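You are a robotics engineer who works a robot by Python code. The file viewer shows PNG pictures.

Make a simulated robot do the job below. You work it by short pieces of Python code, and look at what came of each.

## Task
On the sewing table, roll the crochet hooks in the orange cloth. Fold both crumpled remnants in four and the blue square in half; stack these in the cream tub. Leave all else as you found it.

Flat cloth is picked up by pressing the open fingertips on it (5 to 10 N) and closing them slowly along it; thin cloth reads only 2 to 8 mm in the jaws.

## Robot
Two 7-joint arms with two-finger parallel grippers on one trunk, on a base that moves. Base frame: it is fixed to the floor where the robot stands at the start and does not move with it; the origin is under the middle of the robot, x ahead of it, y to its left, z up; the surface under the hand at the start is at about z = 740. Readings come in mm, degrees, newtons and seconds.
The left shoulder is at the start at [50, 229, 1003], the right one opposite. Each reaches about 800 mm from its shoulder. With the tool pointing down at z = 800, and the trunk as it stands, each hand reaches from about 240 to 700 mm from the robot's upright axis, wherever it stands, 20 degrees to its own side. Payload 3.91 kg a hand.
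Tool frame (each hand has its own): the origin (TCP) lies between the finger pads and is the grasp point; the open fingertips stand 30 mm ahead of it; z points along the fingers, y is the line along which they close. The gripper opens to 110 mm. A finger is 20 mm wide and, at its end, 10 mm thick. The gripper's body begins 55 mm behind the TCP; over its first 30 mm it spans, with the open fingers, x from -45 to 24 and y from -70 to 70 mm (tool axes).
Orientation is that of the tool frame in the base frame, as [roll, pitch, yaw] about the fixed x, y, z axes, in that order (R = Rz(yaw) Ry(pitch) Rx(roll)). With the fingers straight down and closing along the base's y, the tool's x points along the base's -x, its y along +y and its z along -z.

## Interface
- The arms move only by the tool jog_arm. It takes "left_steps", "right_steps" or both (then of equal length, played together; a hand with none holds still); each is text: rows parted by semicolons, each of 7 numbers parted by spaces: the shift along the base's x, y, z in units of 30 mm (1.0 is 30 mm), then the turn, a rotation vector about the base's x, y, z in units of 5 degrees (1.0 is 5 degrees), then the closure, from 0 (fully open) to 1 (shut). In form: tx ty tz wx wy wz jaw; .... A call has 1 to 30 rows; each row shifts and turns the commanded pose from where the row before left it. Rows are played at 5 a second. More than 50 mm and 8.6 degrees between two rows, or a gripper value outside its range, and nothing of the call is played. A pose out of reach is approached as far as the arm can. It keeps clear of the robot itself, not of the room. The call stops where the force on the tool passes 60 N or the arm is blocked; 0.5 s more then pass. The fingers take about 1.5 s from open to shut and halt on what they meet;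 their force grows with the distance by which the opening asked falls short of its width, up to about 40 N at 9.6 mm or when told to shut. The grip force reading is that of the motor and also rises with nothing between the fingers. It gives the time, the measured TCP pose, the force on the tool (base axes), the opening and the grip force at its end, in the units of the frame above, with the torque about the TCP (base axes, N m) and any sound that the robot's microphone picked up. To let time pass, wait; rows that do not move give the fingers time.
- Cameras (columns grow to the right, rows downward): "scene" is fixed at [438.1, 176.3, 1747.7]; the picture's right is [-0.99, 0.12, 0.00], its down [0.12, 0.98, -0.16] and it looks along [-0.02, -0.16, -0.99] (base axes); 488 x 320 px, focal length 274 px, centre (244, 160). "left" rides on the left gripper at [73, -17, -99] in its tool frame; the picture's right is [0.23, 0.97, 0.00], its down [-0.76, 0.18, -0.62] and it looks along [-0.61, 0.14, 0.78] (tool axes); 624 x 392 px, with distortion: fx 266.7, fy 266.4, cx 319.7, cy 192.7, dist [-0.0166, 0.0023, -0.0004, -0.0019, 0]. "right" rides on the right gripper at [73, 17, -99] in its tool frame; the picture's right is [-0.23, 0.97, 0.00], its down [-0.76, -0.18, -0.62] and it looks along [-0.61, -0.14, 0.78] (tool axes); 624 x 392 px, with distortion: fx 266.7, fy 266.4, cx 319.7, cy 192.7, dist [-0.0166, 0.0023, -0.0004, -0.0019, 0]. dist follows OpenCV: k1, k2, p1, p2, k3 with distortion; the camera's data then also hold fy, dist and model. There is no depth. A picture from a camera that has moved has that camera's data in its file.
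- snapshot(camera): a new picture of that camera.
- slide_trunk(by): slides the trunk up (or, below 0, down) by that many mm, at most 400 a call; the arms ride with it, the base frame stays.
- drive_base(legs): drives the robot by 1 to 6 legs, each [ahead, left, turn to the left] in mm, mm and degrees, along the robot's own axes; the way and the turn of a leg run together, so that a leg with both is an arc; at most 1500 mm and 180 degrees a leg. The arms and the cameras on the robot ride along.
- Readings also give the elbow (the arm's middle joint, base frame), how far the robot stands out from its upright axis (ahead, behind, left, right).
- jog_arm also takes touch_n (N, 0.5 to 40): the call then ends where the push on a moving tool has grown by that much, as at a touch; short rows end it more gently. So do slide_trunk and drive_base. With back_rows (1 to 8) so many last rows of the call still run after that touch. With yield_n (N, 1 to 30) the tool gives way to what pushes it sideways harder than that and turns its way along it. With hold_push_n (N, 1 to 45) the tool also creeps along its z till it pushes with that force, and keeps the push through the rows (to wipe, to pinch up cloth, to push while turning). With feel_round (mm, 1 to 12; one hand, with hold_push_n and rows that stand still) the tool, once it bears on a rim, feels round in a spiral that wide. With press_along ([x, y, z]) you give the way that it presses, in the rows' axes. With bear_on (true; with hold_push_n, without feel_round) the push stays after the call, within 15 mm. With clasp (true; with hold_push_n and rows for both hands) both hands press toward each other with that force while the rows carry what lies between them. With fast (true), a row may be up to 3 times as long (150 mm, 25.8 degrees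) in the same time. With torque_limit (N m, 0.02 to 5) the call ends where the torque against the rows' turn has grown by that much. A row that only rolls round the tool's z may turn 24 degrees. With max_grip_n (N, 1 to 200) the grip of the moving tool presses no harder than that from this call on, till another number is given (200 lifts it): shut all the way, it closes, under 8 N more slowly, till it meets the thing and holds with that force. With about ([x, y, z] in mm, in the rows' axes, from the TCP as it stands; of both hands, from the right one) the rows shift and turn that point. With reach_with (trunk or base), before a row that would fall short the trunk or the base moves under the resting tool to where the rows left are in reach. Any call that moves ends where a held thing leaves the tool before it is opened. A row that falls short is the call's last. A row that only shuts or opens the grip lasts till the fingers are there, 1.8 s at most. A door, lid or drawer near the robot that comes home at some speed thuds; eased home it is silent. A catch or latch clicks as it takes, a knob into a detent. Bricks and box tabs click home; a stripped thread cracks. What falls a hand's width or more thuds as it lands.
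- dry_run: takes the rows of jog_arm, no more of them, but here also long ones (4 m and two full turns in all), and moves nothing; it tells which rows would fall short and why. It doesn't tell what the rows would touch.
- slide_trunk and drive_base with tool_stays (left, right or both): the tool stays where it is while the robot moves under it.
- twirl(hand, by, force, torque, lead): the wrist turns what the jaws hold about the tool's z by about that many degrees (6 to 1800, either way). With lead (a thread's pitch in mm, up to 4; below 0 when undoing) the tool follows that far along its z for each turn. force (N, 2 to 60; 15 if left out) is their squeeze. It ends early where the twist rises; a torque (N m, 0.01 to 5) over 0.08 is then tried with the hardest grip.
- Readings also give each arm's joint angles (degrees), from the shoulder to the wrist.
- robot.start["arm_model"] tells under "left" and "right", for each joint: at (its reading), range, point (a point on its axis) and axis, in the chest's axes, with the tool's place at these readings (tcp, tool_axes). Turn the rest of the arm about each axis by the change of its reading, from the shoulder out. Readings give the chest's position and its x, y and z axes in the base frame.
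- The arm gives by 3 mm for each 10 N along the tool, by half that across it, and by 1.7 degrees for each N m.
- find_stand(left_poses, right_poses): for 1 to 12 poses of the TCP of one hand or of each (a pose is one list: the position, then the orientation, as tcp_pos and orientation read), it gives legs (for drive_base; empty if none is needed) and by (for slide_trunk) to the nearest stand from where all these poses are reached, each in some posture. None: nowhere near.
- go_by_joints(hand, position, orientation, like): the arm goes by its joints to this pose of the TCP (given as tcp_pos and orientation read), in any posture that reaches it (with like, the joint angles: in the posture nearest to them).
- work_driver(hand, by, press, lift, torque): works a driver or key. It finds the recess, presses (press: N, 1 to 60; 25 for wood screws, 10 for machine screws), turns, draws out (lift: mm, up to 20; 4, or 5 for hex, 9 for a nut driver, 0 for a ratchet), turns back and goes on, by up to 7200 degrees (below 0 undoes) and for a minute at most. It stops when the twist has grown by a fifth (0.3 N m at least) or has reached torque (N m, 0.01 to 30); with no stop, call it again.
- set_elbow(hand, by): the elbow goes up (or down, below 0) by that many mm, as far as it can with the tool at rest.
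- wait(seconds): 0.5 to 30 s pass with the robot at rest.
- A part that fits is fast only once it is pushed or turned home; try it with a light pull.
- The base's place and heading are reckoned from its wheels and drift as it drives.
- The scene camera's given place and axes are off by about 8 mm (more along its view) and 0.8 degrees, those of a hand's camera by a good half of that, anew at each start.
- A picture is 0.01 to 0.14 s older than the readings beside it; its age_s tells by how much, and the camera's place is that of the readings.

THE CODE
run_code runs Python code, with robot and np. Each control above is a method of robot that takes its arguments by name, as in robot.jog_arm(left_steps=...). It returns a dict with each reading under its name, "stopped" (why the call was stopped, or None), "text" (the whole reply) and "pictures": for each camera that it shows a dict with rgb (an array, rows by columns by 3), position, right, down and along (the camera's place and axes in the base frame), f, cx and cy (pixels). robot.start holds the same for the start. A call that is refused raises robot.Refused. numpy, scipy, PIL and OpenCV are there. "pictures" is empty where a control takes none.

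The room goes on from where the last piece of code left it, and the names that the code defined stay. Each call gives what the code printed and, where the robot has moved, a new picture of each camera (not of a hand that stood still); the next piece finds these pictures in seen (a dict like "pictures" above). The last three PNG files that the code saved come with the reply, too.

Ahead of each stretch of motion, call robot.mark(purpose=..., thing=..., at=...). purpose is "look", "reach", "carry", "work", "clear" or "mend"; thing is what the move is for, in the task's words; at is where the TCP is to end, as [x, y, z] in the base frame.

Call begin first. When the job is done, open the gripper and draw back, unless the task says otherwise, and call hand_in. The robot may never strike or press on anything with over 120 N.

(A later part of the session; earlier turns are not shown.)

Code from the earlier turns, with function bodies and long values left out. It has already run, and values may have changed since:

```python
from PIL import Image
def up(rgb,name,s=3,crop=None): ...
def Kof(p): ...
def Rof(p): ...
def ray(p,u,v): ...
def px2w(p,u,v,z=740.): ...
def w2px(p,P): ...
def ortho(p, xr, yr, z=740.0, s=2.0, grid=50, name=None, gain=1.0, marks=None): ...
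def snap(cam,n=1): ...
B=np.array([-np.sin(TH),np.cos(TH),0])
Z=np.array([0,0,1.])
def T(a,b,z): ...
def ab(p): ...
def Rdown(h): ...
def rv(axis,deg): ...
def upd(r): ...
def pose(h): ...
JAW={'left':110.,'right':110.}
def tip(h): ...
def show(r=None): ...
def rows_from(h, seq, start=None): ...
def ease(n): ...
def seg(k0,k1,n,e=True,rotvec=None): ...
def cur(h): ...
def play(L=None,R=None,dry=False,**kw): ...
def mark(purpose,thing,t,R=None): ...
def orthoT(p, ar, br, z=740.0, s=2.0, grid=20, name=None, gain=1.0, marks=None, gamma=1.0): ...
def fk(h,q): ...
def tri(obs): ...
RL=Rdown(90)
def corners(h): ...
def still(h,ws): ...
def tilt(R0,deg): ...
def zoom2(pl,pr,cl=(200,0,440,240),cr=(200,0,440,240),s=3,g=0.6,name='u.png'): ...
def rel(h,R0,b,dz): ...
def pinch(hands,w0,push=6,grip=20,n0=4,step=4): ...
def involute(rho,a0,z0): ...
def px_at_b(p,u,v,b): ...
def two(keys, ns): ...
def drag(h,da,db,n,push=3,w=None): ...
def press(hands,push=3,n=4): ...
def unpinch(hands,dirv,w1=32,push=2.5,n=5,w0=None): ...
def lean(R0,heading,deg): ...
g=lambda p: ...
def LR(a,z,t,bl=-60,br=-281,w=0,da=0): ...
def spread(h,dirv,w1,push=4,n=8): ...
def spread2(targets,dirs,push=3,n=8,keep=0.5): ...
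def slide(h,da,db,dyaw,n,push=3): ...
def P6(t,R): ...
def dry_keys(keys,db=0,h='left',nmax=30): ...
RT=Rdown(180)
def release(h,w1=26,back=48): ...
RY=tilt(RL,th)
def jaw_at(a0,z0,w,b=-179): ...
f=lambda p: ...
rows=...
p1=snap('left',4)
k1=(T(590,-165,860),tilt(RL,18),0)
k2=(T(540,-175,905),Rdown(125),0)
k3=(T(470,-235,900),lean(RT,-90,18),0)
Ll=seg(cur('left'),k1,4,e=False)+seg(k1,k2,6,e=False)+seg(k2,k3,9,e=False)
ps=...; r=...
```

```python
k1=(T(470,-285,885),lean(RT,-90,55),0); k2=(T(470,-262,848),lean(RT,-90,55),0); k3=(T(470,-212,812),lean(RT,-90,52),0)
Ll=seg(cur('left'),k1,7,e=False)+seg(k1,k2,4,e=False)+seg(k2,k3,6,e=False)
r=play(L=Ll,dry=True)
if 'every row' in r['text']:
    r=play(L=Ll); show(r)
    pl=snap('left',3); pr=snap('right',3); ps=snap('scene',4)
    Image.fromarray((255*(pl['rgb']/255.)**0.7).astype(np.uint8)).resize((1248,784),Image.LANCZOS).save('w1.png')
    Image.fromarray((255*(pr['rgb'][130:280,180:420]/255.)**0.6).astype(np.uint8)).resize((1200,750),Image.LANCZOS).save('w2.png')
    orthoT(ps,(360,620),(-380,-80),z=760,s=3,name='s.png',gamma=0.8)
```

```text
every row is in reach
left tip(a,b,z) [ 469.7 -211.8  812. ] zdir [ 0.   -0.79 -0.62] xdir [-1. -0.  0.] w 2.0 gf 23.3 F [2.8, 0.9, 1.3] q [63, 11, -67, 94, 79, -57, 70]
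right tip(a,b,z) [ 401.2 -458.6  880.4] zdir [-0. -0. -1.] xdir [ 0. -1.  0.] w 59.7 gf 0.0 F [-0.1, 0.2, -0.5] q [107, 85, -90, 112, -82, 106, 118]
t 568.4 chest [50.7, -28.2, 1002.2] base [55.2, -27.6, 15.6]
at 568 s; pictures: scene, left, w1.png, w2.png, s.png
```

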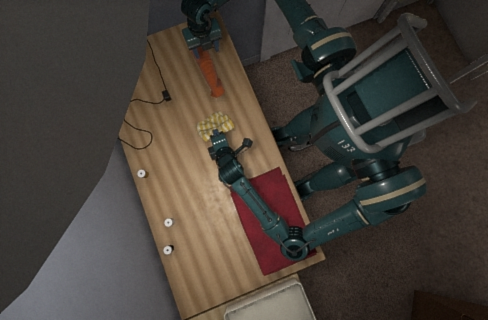

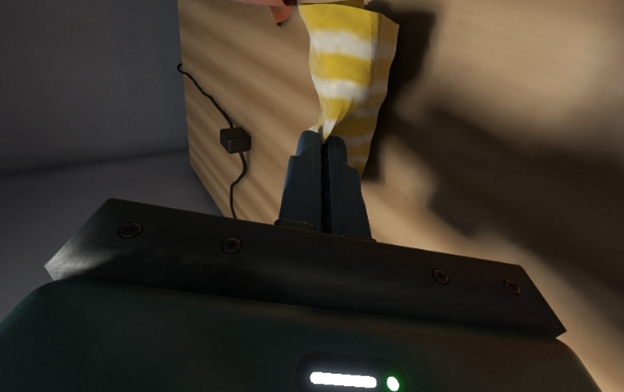

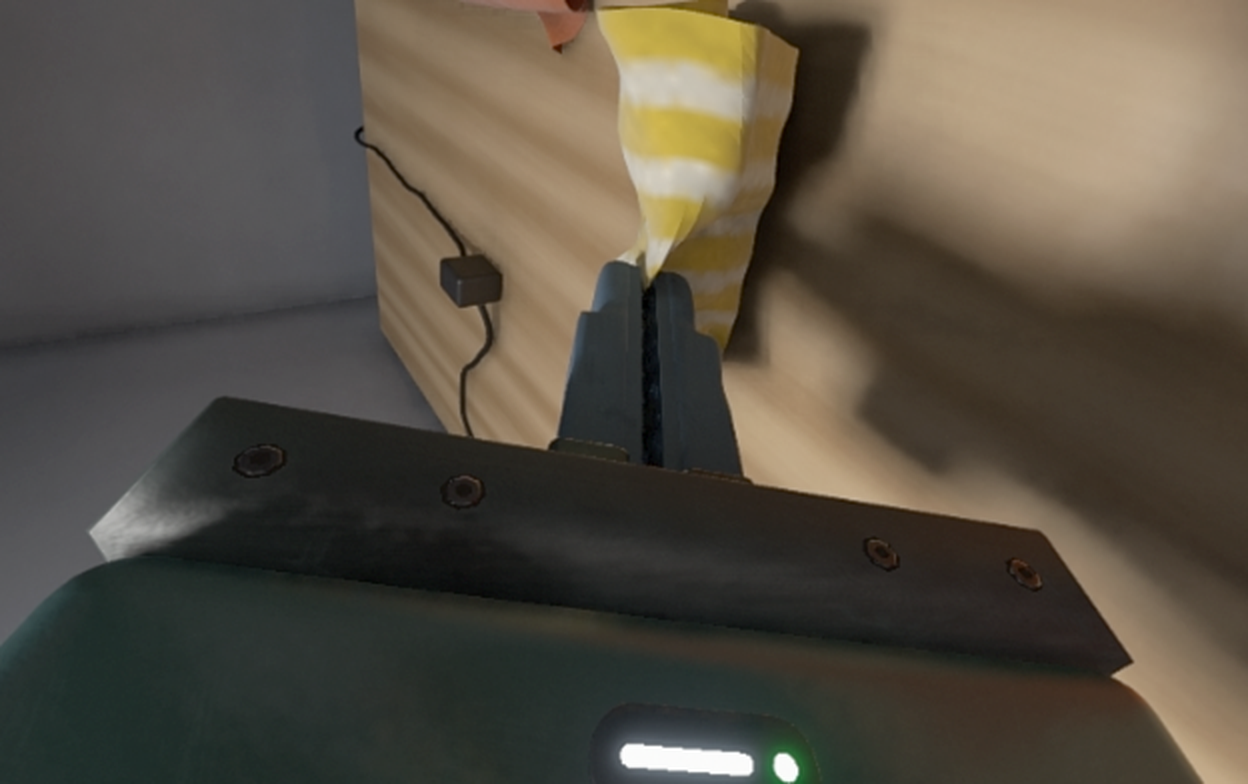

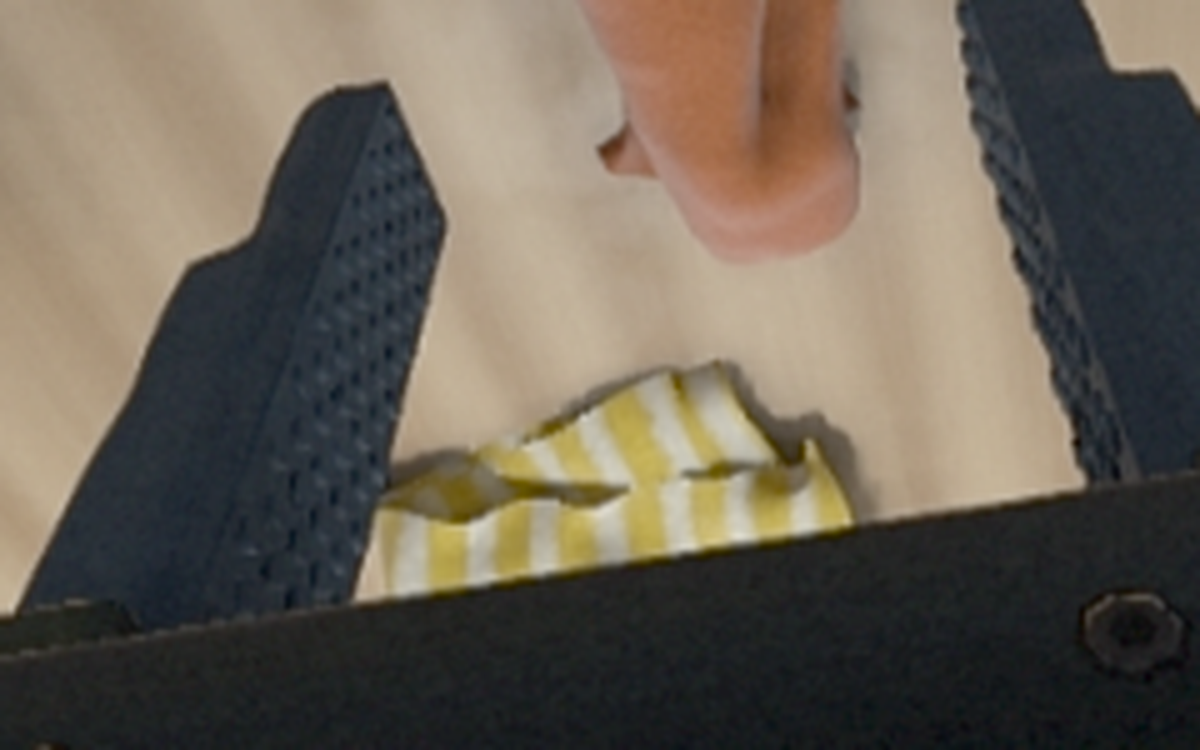

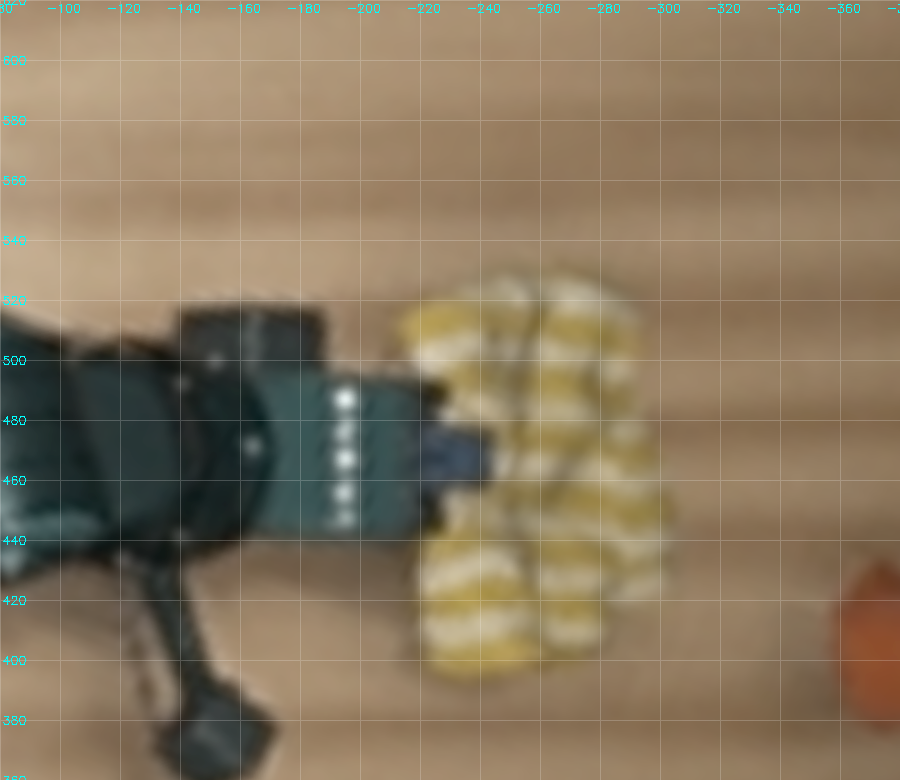

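```python
print(ab(tip('left')), ab(tip('right')), JAW)
```

```text
[ 469.68392658 -211.81554018  811.98892375] [ 401.17628058 -458.62952647  880.40022846] {'left': np.float64(0.0), 'right': np.float64(60.0)}
at 568 s; pictures: none, as the robot has not moved
```

```python
pl,pr,ps=snap('left',2),snap('right',2),snap('scene',3)
Image.fromarray(np.hstack([pl['rgb'],pr['rgb']])).resize((1872,588),Image.BICUBIC).save('h.png')
orthoT(ps,(280,640),(-420,0),z=740,s=2.6,name='s.png',gamma=0.8)
Image.fromarray(ps['rgb']).resize((1464,960),Image.BICUBIC).save('sc.png')
```

```text
at 568 s; pictures: h.png, s.png, sc.png
```

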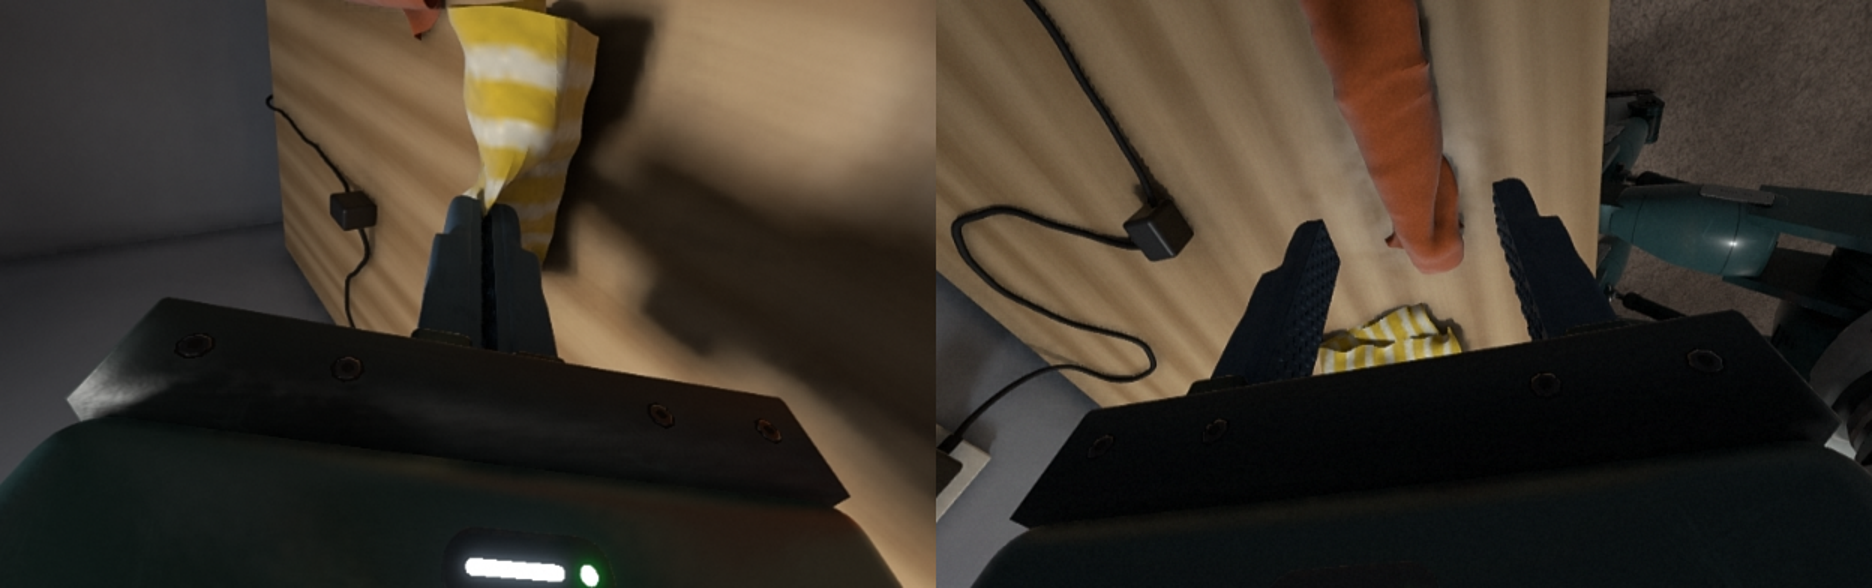

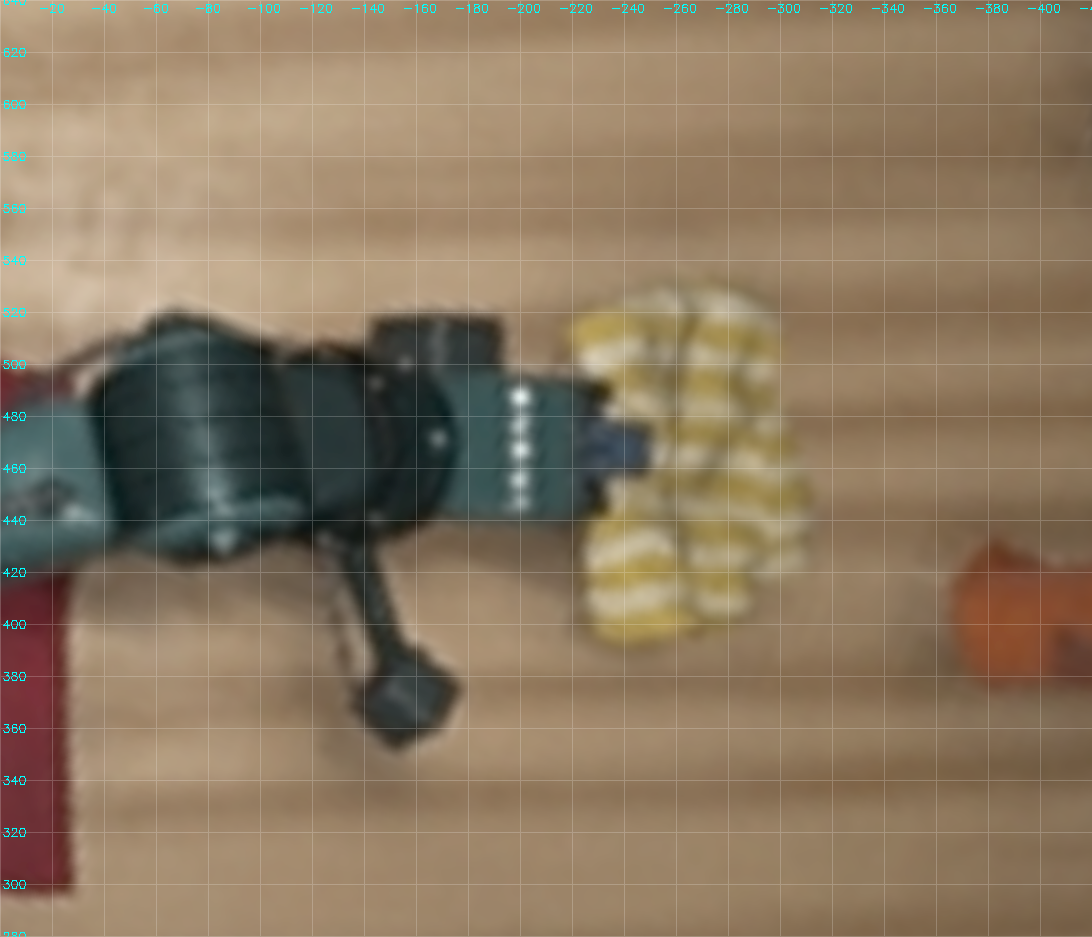

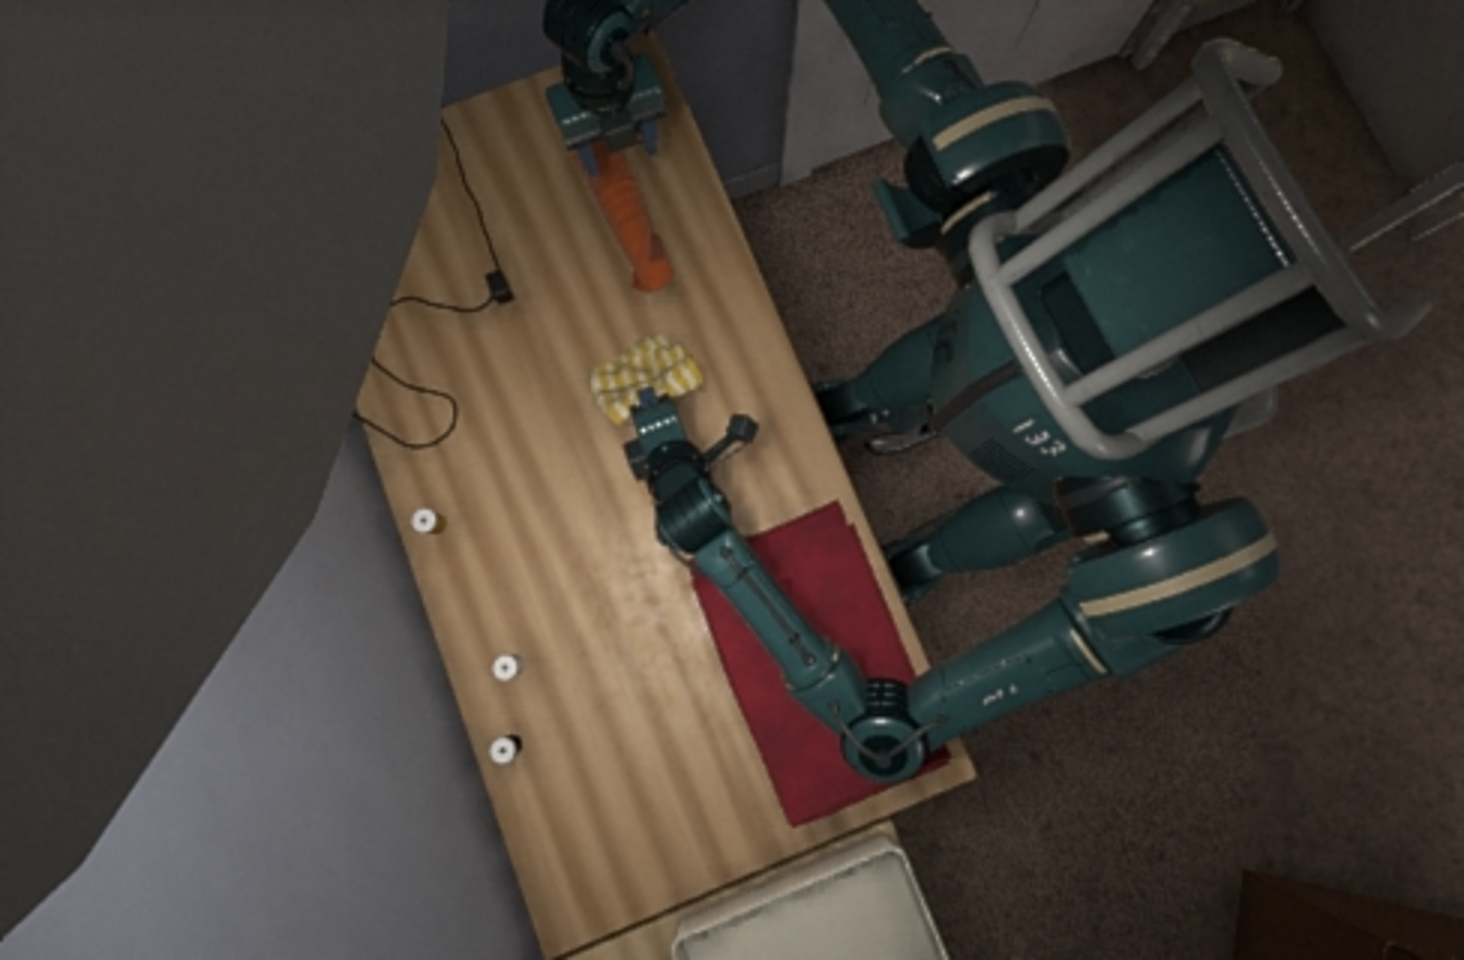

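```python
k0=cur('left')
k1=(T(470,-180,775),lean(RT,-90,48),0.0)
k2=(T(470,-150,752),lean(RT,-90,42),0.0)
rows=seg(k0,k1,4,e=False)+seg(k1,k2,4,e=False)
if 'every row' in play(L=rows,dry=True)['text']:
    mark('work','yellow remnant',k2[0],k2[1])
    r=play(L=rows); show(r)
pl,pr,ps=snap('left',2),snap('right',2),snap('scene',3)
Image.fromarray(np.hstack([pl['rgb'],pr['rgb']])).resize((1872,588),Image.BICUBIC).save('h.png')
orthoT(ps,(340,600),(-360,-60),z=740,s=3,name='s.png',gamma=0.8)
```

```text
every row is in reach
left tip(a,b,z) [ 470.9 -149.7  752.5] zdir [ 0.   -0.67 -0.74] xdir [-1.  0. -0.] w 2.3 gf 23.3 F [2.5, 0.2, 1.6] q [61, 18, -70, 97, 78, -62, 68]
right tip(a,b,z) [ 401.1 -458.7  880.3] zdir [-0. -0. -1.] xdir [ 0. -1.  0.] w 59.7 gf 0.1 F [0.0, 0.3, -0.6] q [107, 85, -90, 112, -82, 106, 118]
t 570.4 chest [50.7, -28.3, 1002.2] base [55.2, -27.6, 15.6]
at 570 s; pictures: scene, left, h.png, s.png
```

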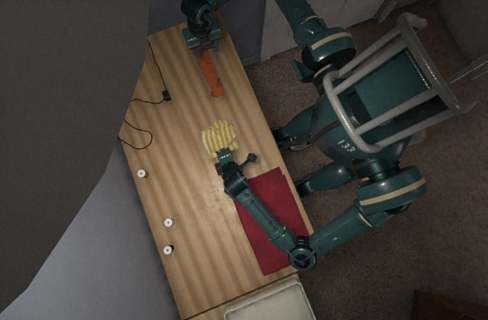

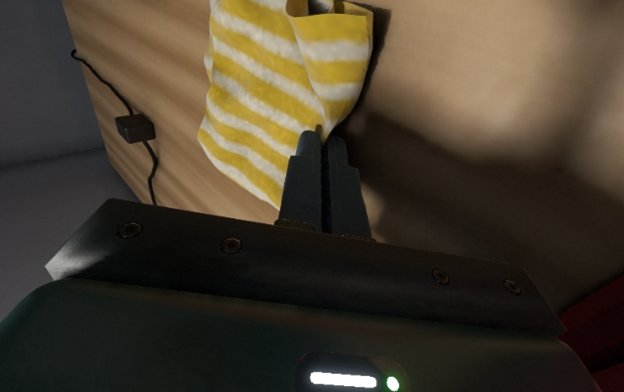

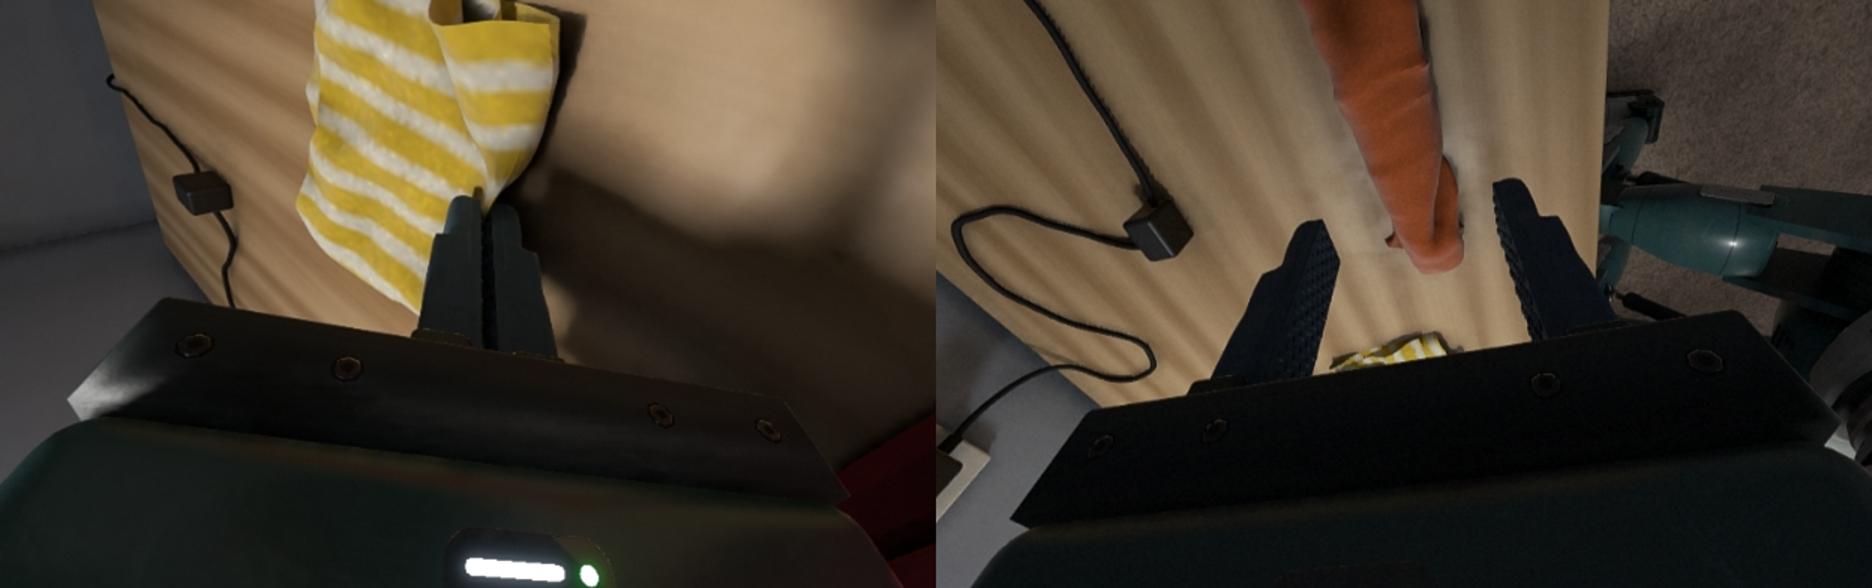

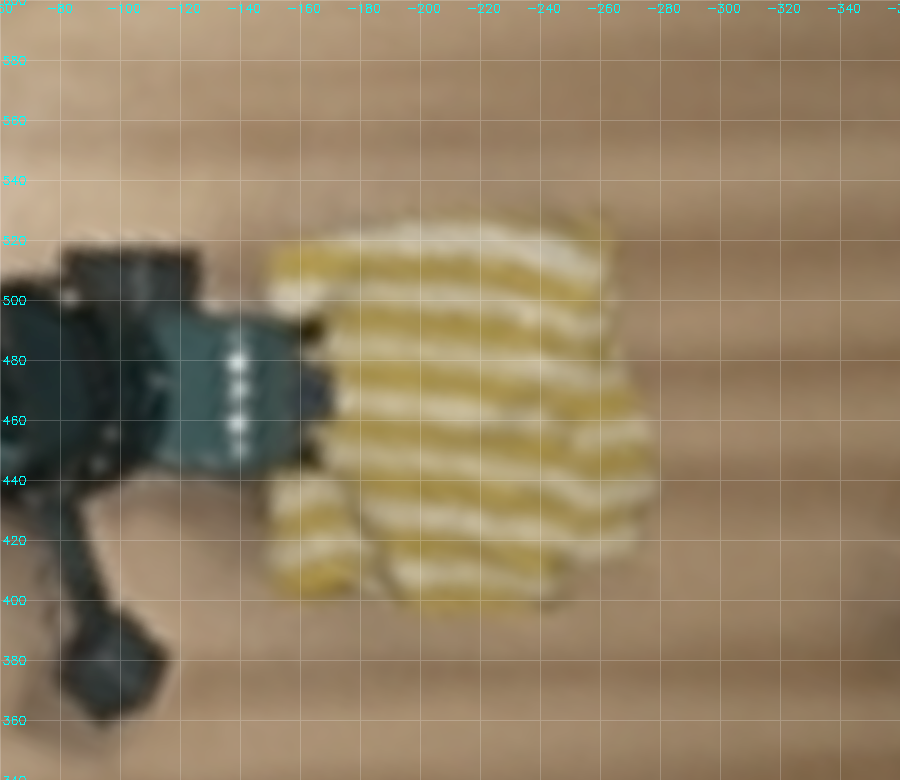

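```python
a=orthoT(pl,(370,560),(-310,-110),z=741,s=4.5,gamma=0.8)
b=orthoT(pr,(370,560),(-310,-110),z=736,s=4.5,gamma=0.8)
Image.fromarray(np.hstack([a,b])).save('g.png')
Image.fromarray(pl['rgb'][0:230,170:420]).resize((1250,1150),Image.BICUBIC).save('h.png')
```

```text
at 570 s; pictures: g.png, h.png
```

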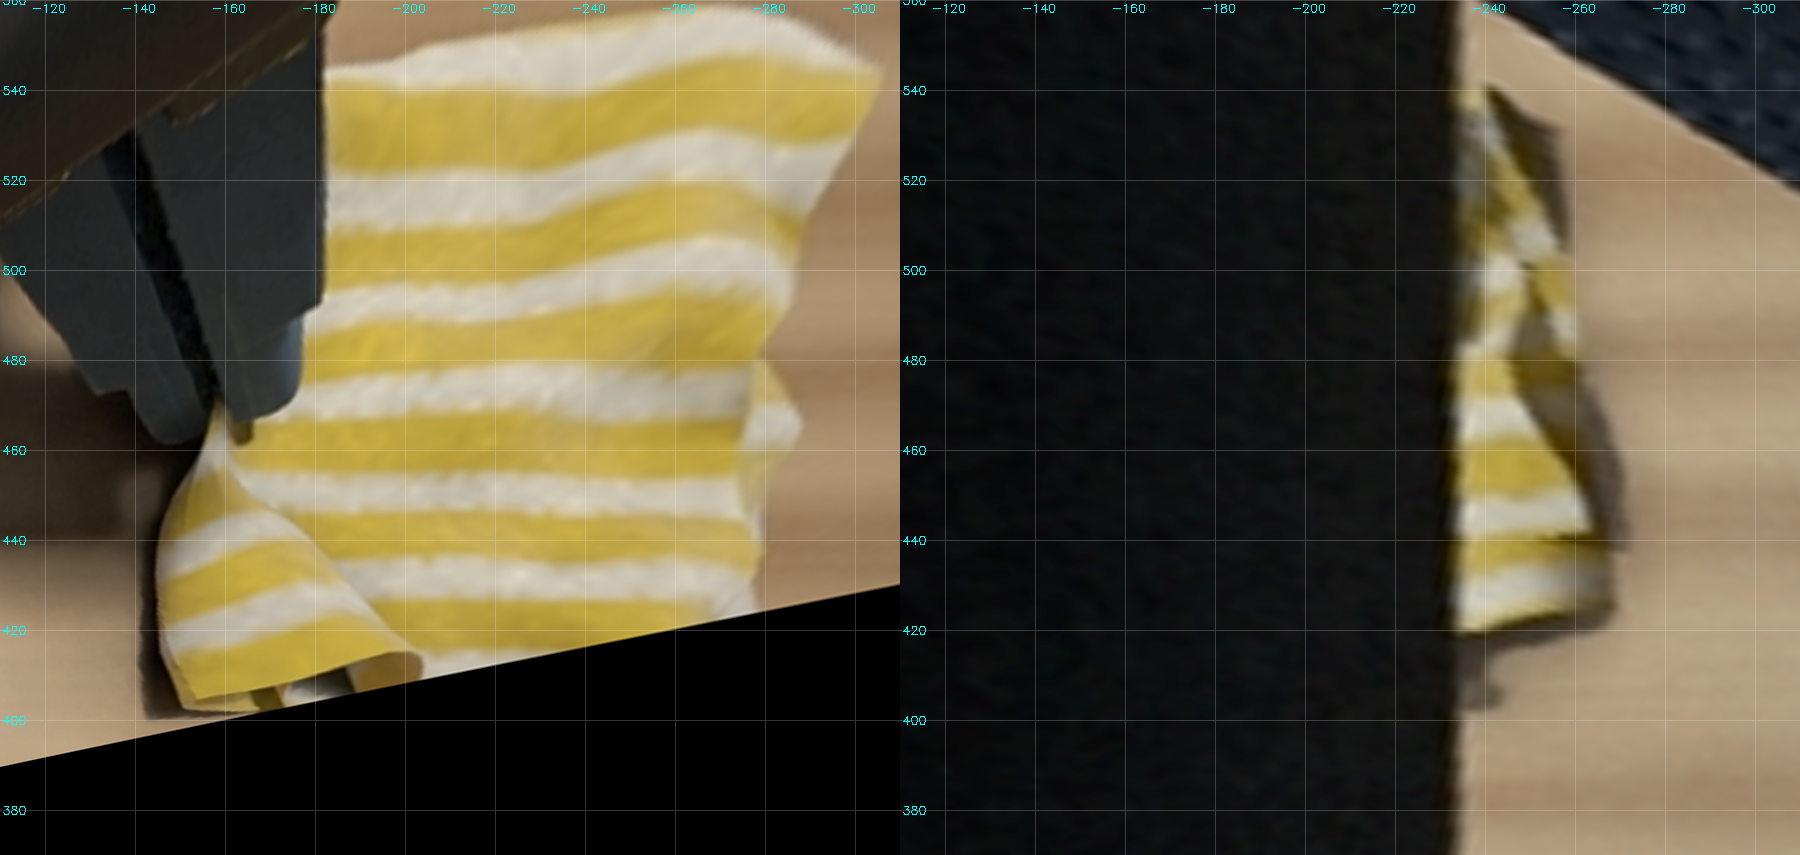

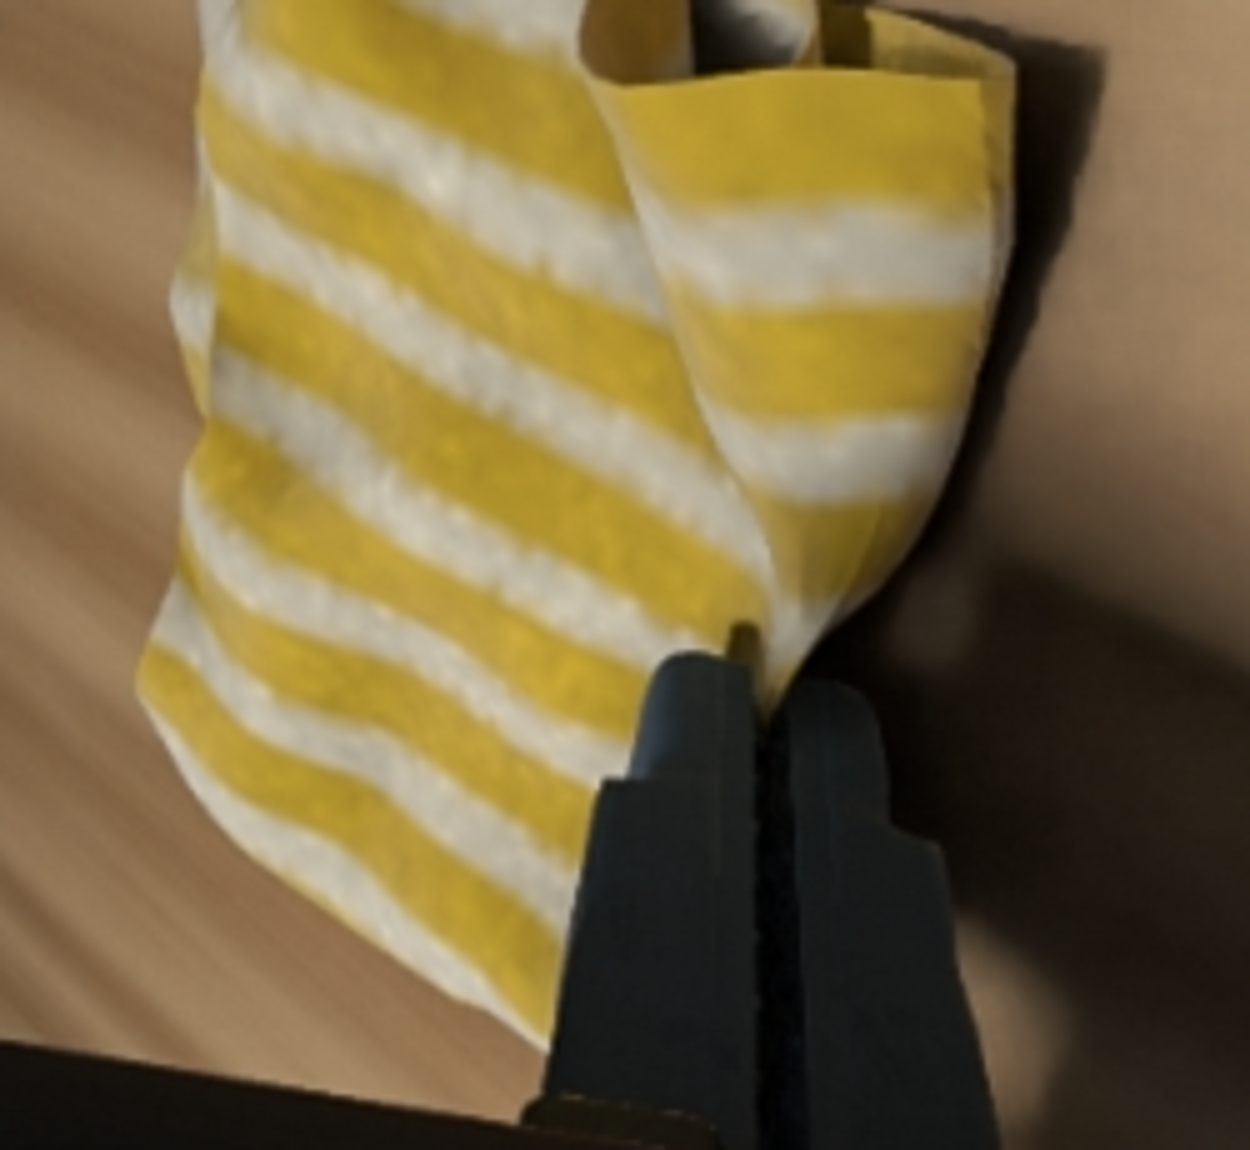

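```python
rows,k2=release('left',26,40)
k3=(T(445,-205,845),RT,70.0)
rows=rows+seg(k2,k3,10)
if 'every row' in play(L=rows,dry=True)['text']:
    mark('clear','yellow remnant',k3[0],k3[1])
    r=play(L=rows); show(r)
pl,pr,ps=snap('left',3),snap('right',2),snap('scene',3)
a=orthoT(pl,(370,570),(-310,-100),z=743,s=4.2,gamma=0.8)
b=orthoT(pr,(370,570),(-310,-100),z=738,s=4.2,gamma=0.8)
Image.fromarray(np.hstack([a,b])).save('g.png')
```

```text
every row is in reach
left tip(a,b,z) [ 444.3 -205.5  844.5] zdir [-0.  0. -1.] xdir [-1. -0.  0.] w 70.2 gf 0.1 F [0.2, -0.5, 0.1] q [91, -17, -78, 66, 86, -101, 82]
right tip(a,b,z) [ 401.1 -458.7  880.3] zdir [-0. -0. -1.] xdir [ 0. -1.  0.] w 59.7 gf 0.0 F [0.3, 0.5, -0.5] q [107, 85, -90, 112, -82, 106, 118]
t 574.6 chest [50.7, -28.5, 1003.0] base [55.2, -27.6, 15.6]
at 575 s; pictures: scene, left, g.png
```

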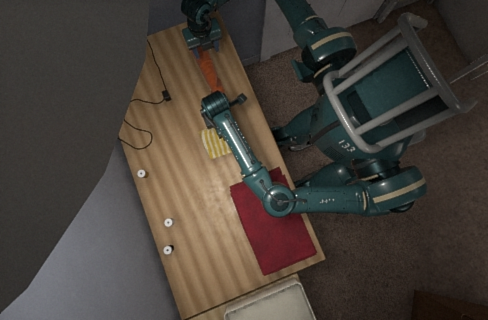

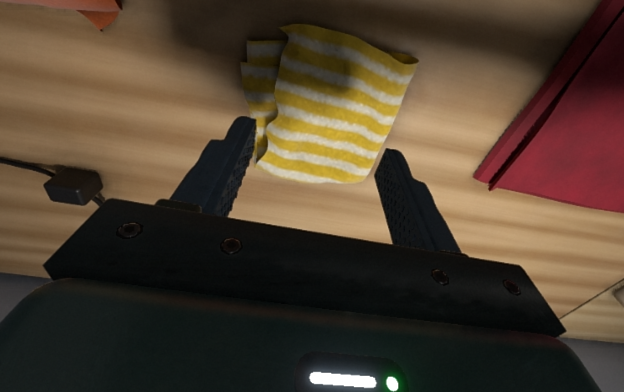

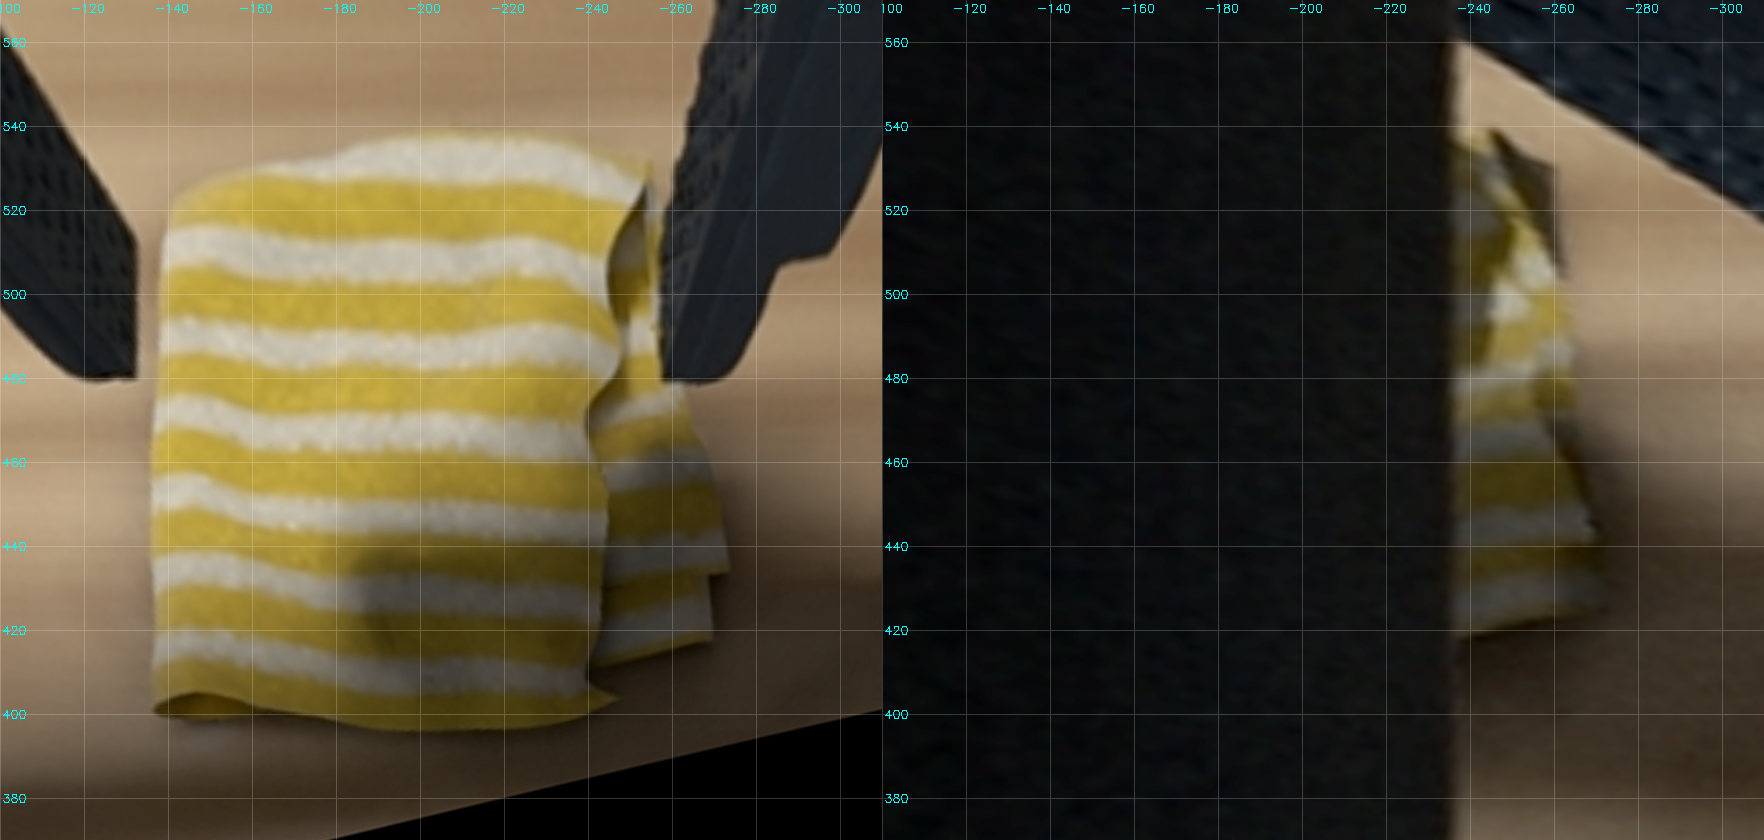

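```python
R0=Rdown(0)
def path(sign):
    H=lambda f:Rdown(180+sign*180*f)
    return [((T(465,-150,752),lean(RT,-90,28),30),3),((T(465,-165,880),lean(RT,-90,10),0),3),
       ((T(490,100,930),H(0.4),0),4),((T(505,350,945),H(0.75),0),4),((T(510,570,935),lean(H(1),90,14),0),4),
       ((T(510,615,875),lean(H(1),90,25),0),2),((T(510,620,858),lean(H(1),90,55),0),3),((T(510,555,808),lean(H(1),90,50),0),2),((T(510,505,772),lean(H(1),90,38),0),2),((T(520,500,870),lean(H(1),90,8),70),3)]
for s in (1,-1): print(s,dry_keys(path(s)))
```

```text
1 left hand would fall short: row 28, 29, 30 (row 28: joint 6, 7 at its end (1 is at the shoulder); short by 34.0 mm and 9.0 degrees; another posture of the arm reaches the last pose; with reach_with the robot looks for a place from which the rows are in reach)
-1 left hand would fall short: row 18, 19, 20, 21, 22, 30 (row 18: joint 7 at its end (1 is at the shoulder); short by 49.0 mm and 11.0 degrees; another posture of the arm reaches the last pose; with reach_with the robot looks for a place from which the rows are in reach)
at 575 s; pictures: scene
```

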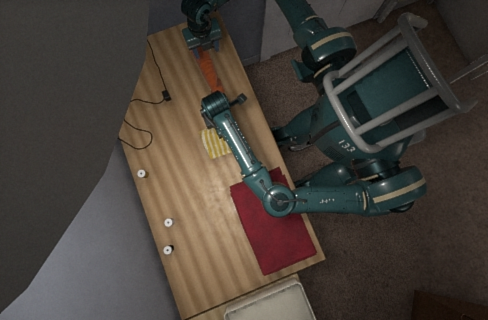

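```python
th=28; RY=lean(RT,-90,th); u=-np.cos(np.radians(th))*B+np.sin(np.radians(th))*Z
def jaw_at(b0,z0,w,a=464): return (T(a,b0,z0)+u*w/2,RY,w)
k1=jaw_at(-124,747,34)
km=(T(455,-158,790),lean(RT,-90,20),44)
rows=seg(cur('left'),km,5,e=False)+seg(km,k1,5)
if 'every row' in play(L=rows,dry=True)['text']:
    mark('reach','yellow remnant',T(464,-143,744),RY)
    r=play(L=rows)
    k2=jaw_at(-126,739,34)
    r=play(L=seg(cur('left'),k2,8,e=False),touch_n=1.5); show(r)
    t=tip('left')-u*17; print('lower pad end',ab(t))
    p0=snap('left',4)
    Image.fromarray((255*(p0['rgb'][0:240,200:440]/255.)**0.7).astype(np.uint8)).resize((1080,1080),Image.LANCZOS).save('w1.png')
    orthoT(p0,(380,560),(-260,-90),z=745,s=5,gamma=0.8,name='g.png')
```

```text
every row is in reach
STOPPED: stopped in row 5 (left hand): the force on the tool changed by as much as was asked; the commanded pose now lies on the row's line, as far along as the tool got
STOPPED: stopped in row 5 (left hand): the force on the tool changed by as much as was asked; the commanded pose now lies on the row's line, as far along as the tool got
left tip(a,b,z) [ 464.1 -140.4  751.7] zdir [ 0.   -0.47 -0.88] xdir [-1.  0. -0.] w 32.8 gf 0.1 F [1.8, 0.3, 1.1] q [70, 14, -76, 96, 77, -73, 76]
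right tip(a,b,z) [ 401.1 -458.7  880.3] zdir [-0. -0. -1.] xdir [ 0. -1.  0.] w 59.7 gf 0.1 F [-0.3, 0.8, -0.3] q [107, 85, -90, 112, -82, 106, 118]
t 578.8 chest [50.7, -28.4, 1002.5] base [55.2, -27.6, 15.6]
lower pad end [ 464.08203302 -125.34574077  743.70617606]
at 579 s; pictures: scene, left, w1.png, g.png
```

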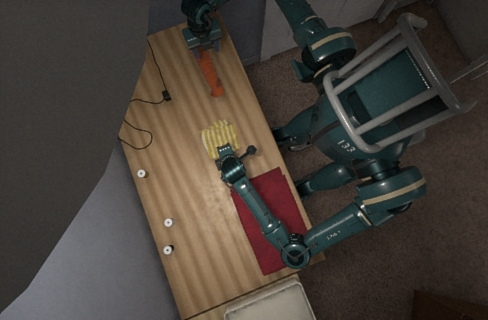

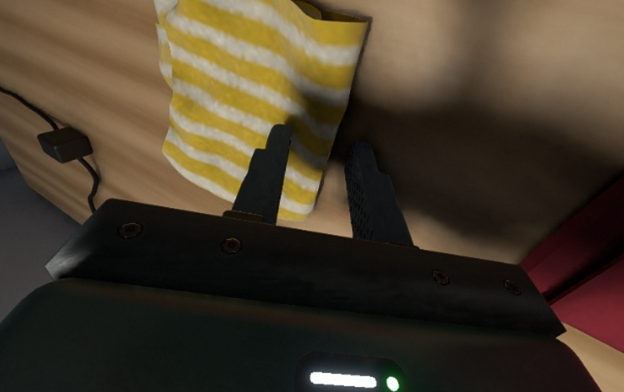

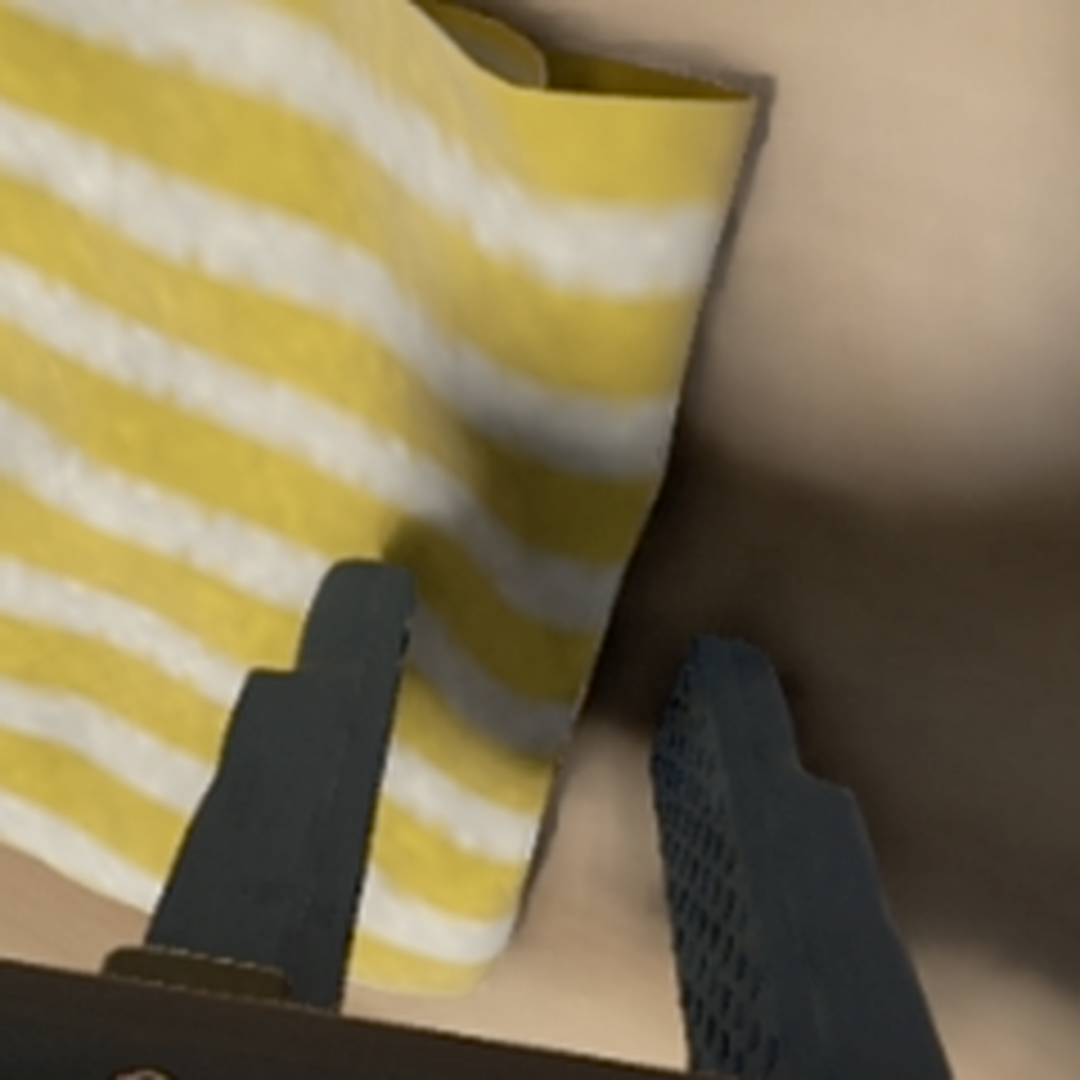

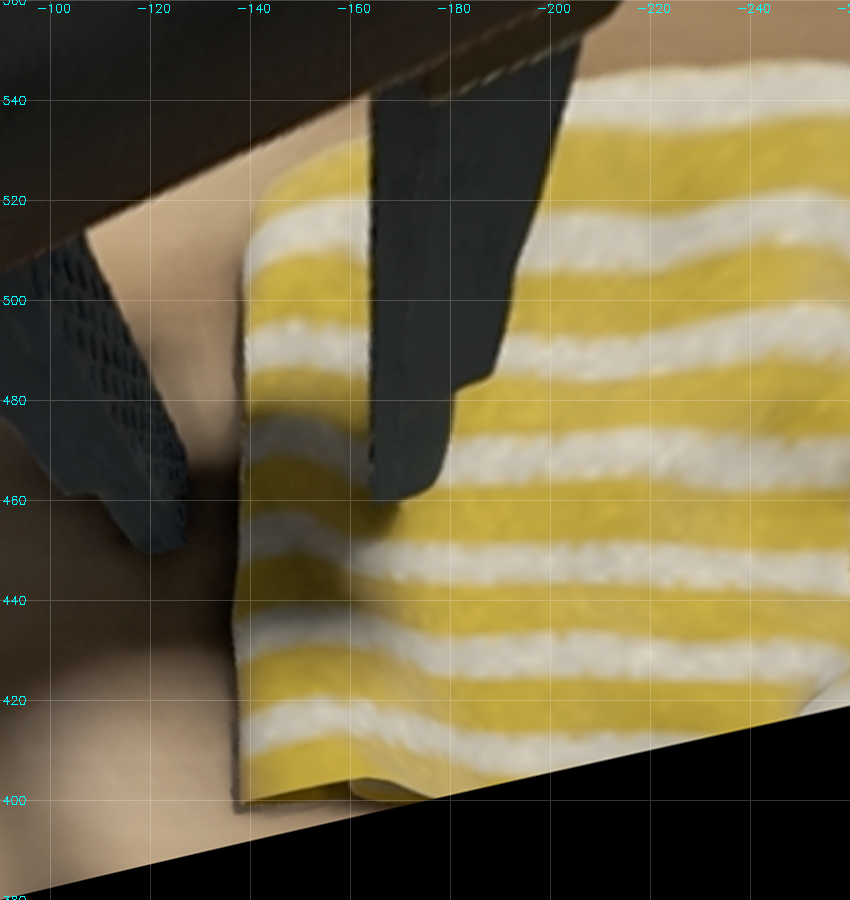

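```python
k1=jaw_at(-141,743.6,34)
r=play(L=seg(cur('left'),k1,5)); show(r)
p1=snap('left',4)
f=lambda p:np.array(Image.fromarray((255*(p['rgb'][0:240,220:420]/255.)**0.6).astype(np.uint8)).resize((900,1080),Image.LANCZOS))
Image.fromarray(np.hstack([f(p0),f(p1)])).save('w1.png')
Image.fromarray(np.hstack([orthoT(p,(380,560),(-290,-100),z=745,s=4.5,gamma=0.7) for p in (p0,p1)])).save('g.png')
```

```text
left tip(a,b,z) [ 464.2 -155.8  751.3] zdir [-0.   -0.47 -0.88] xdir [-1.  0.  0.] w 32.8 gf 0.0 F [1.4, 0.2, 0.6] q [70, 11, -76, 93, 77, -73, 77]
right tip(a,b,z) [ 401.1 -458.7  880.3] zdir [-0. -0. -1.] xdir [ 0. -1.  0.] w 59.7 gf 0.0 F [-0.4, 0.7, -0.4] q [107, 85, -90, 112, -82, 106, 118]
t 580.1 chest [50.7, -28.4, 1002.5] base [55.2, -27.6, 15.6]
at 580 s; pictures: scene, left, w1.png, g.png
```

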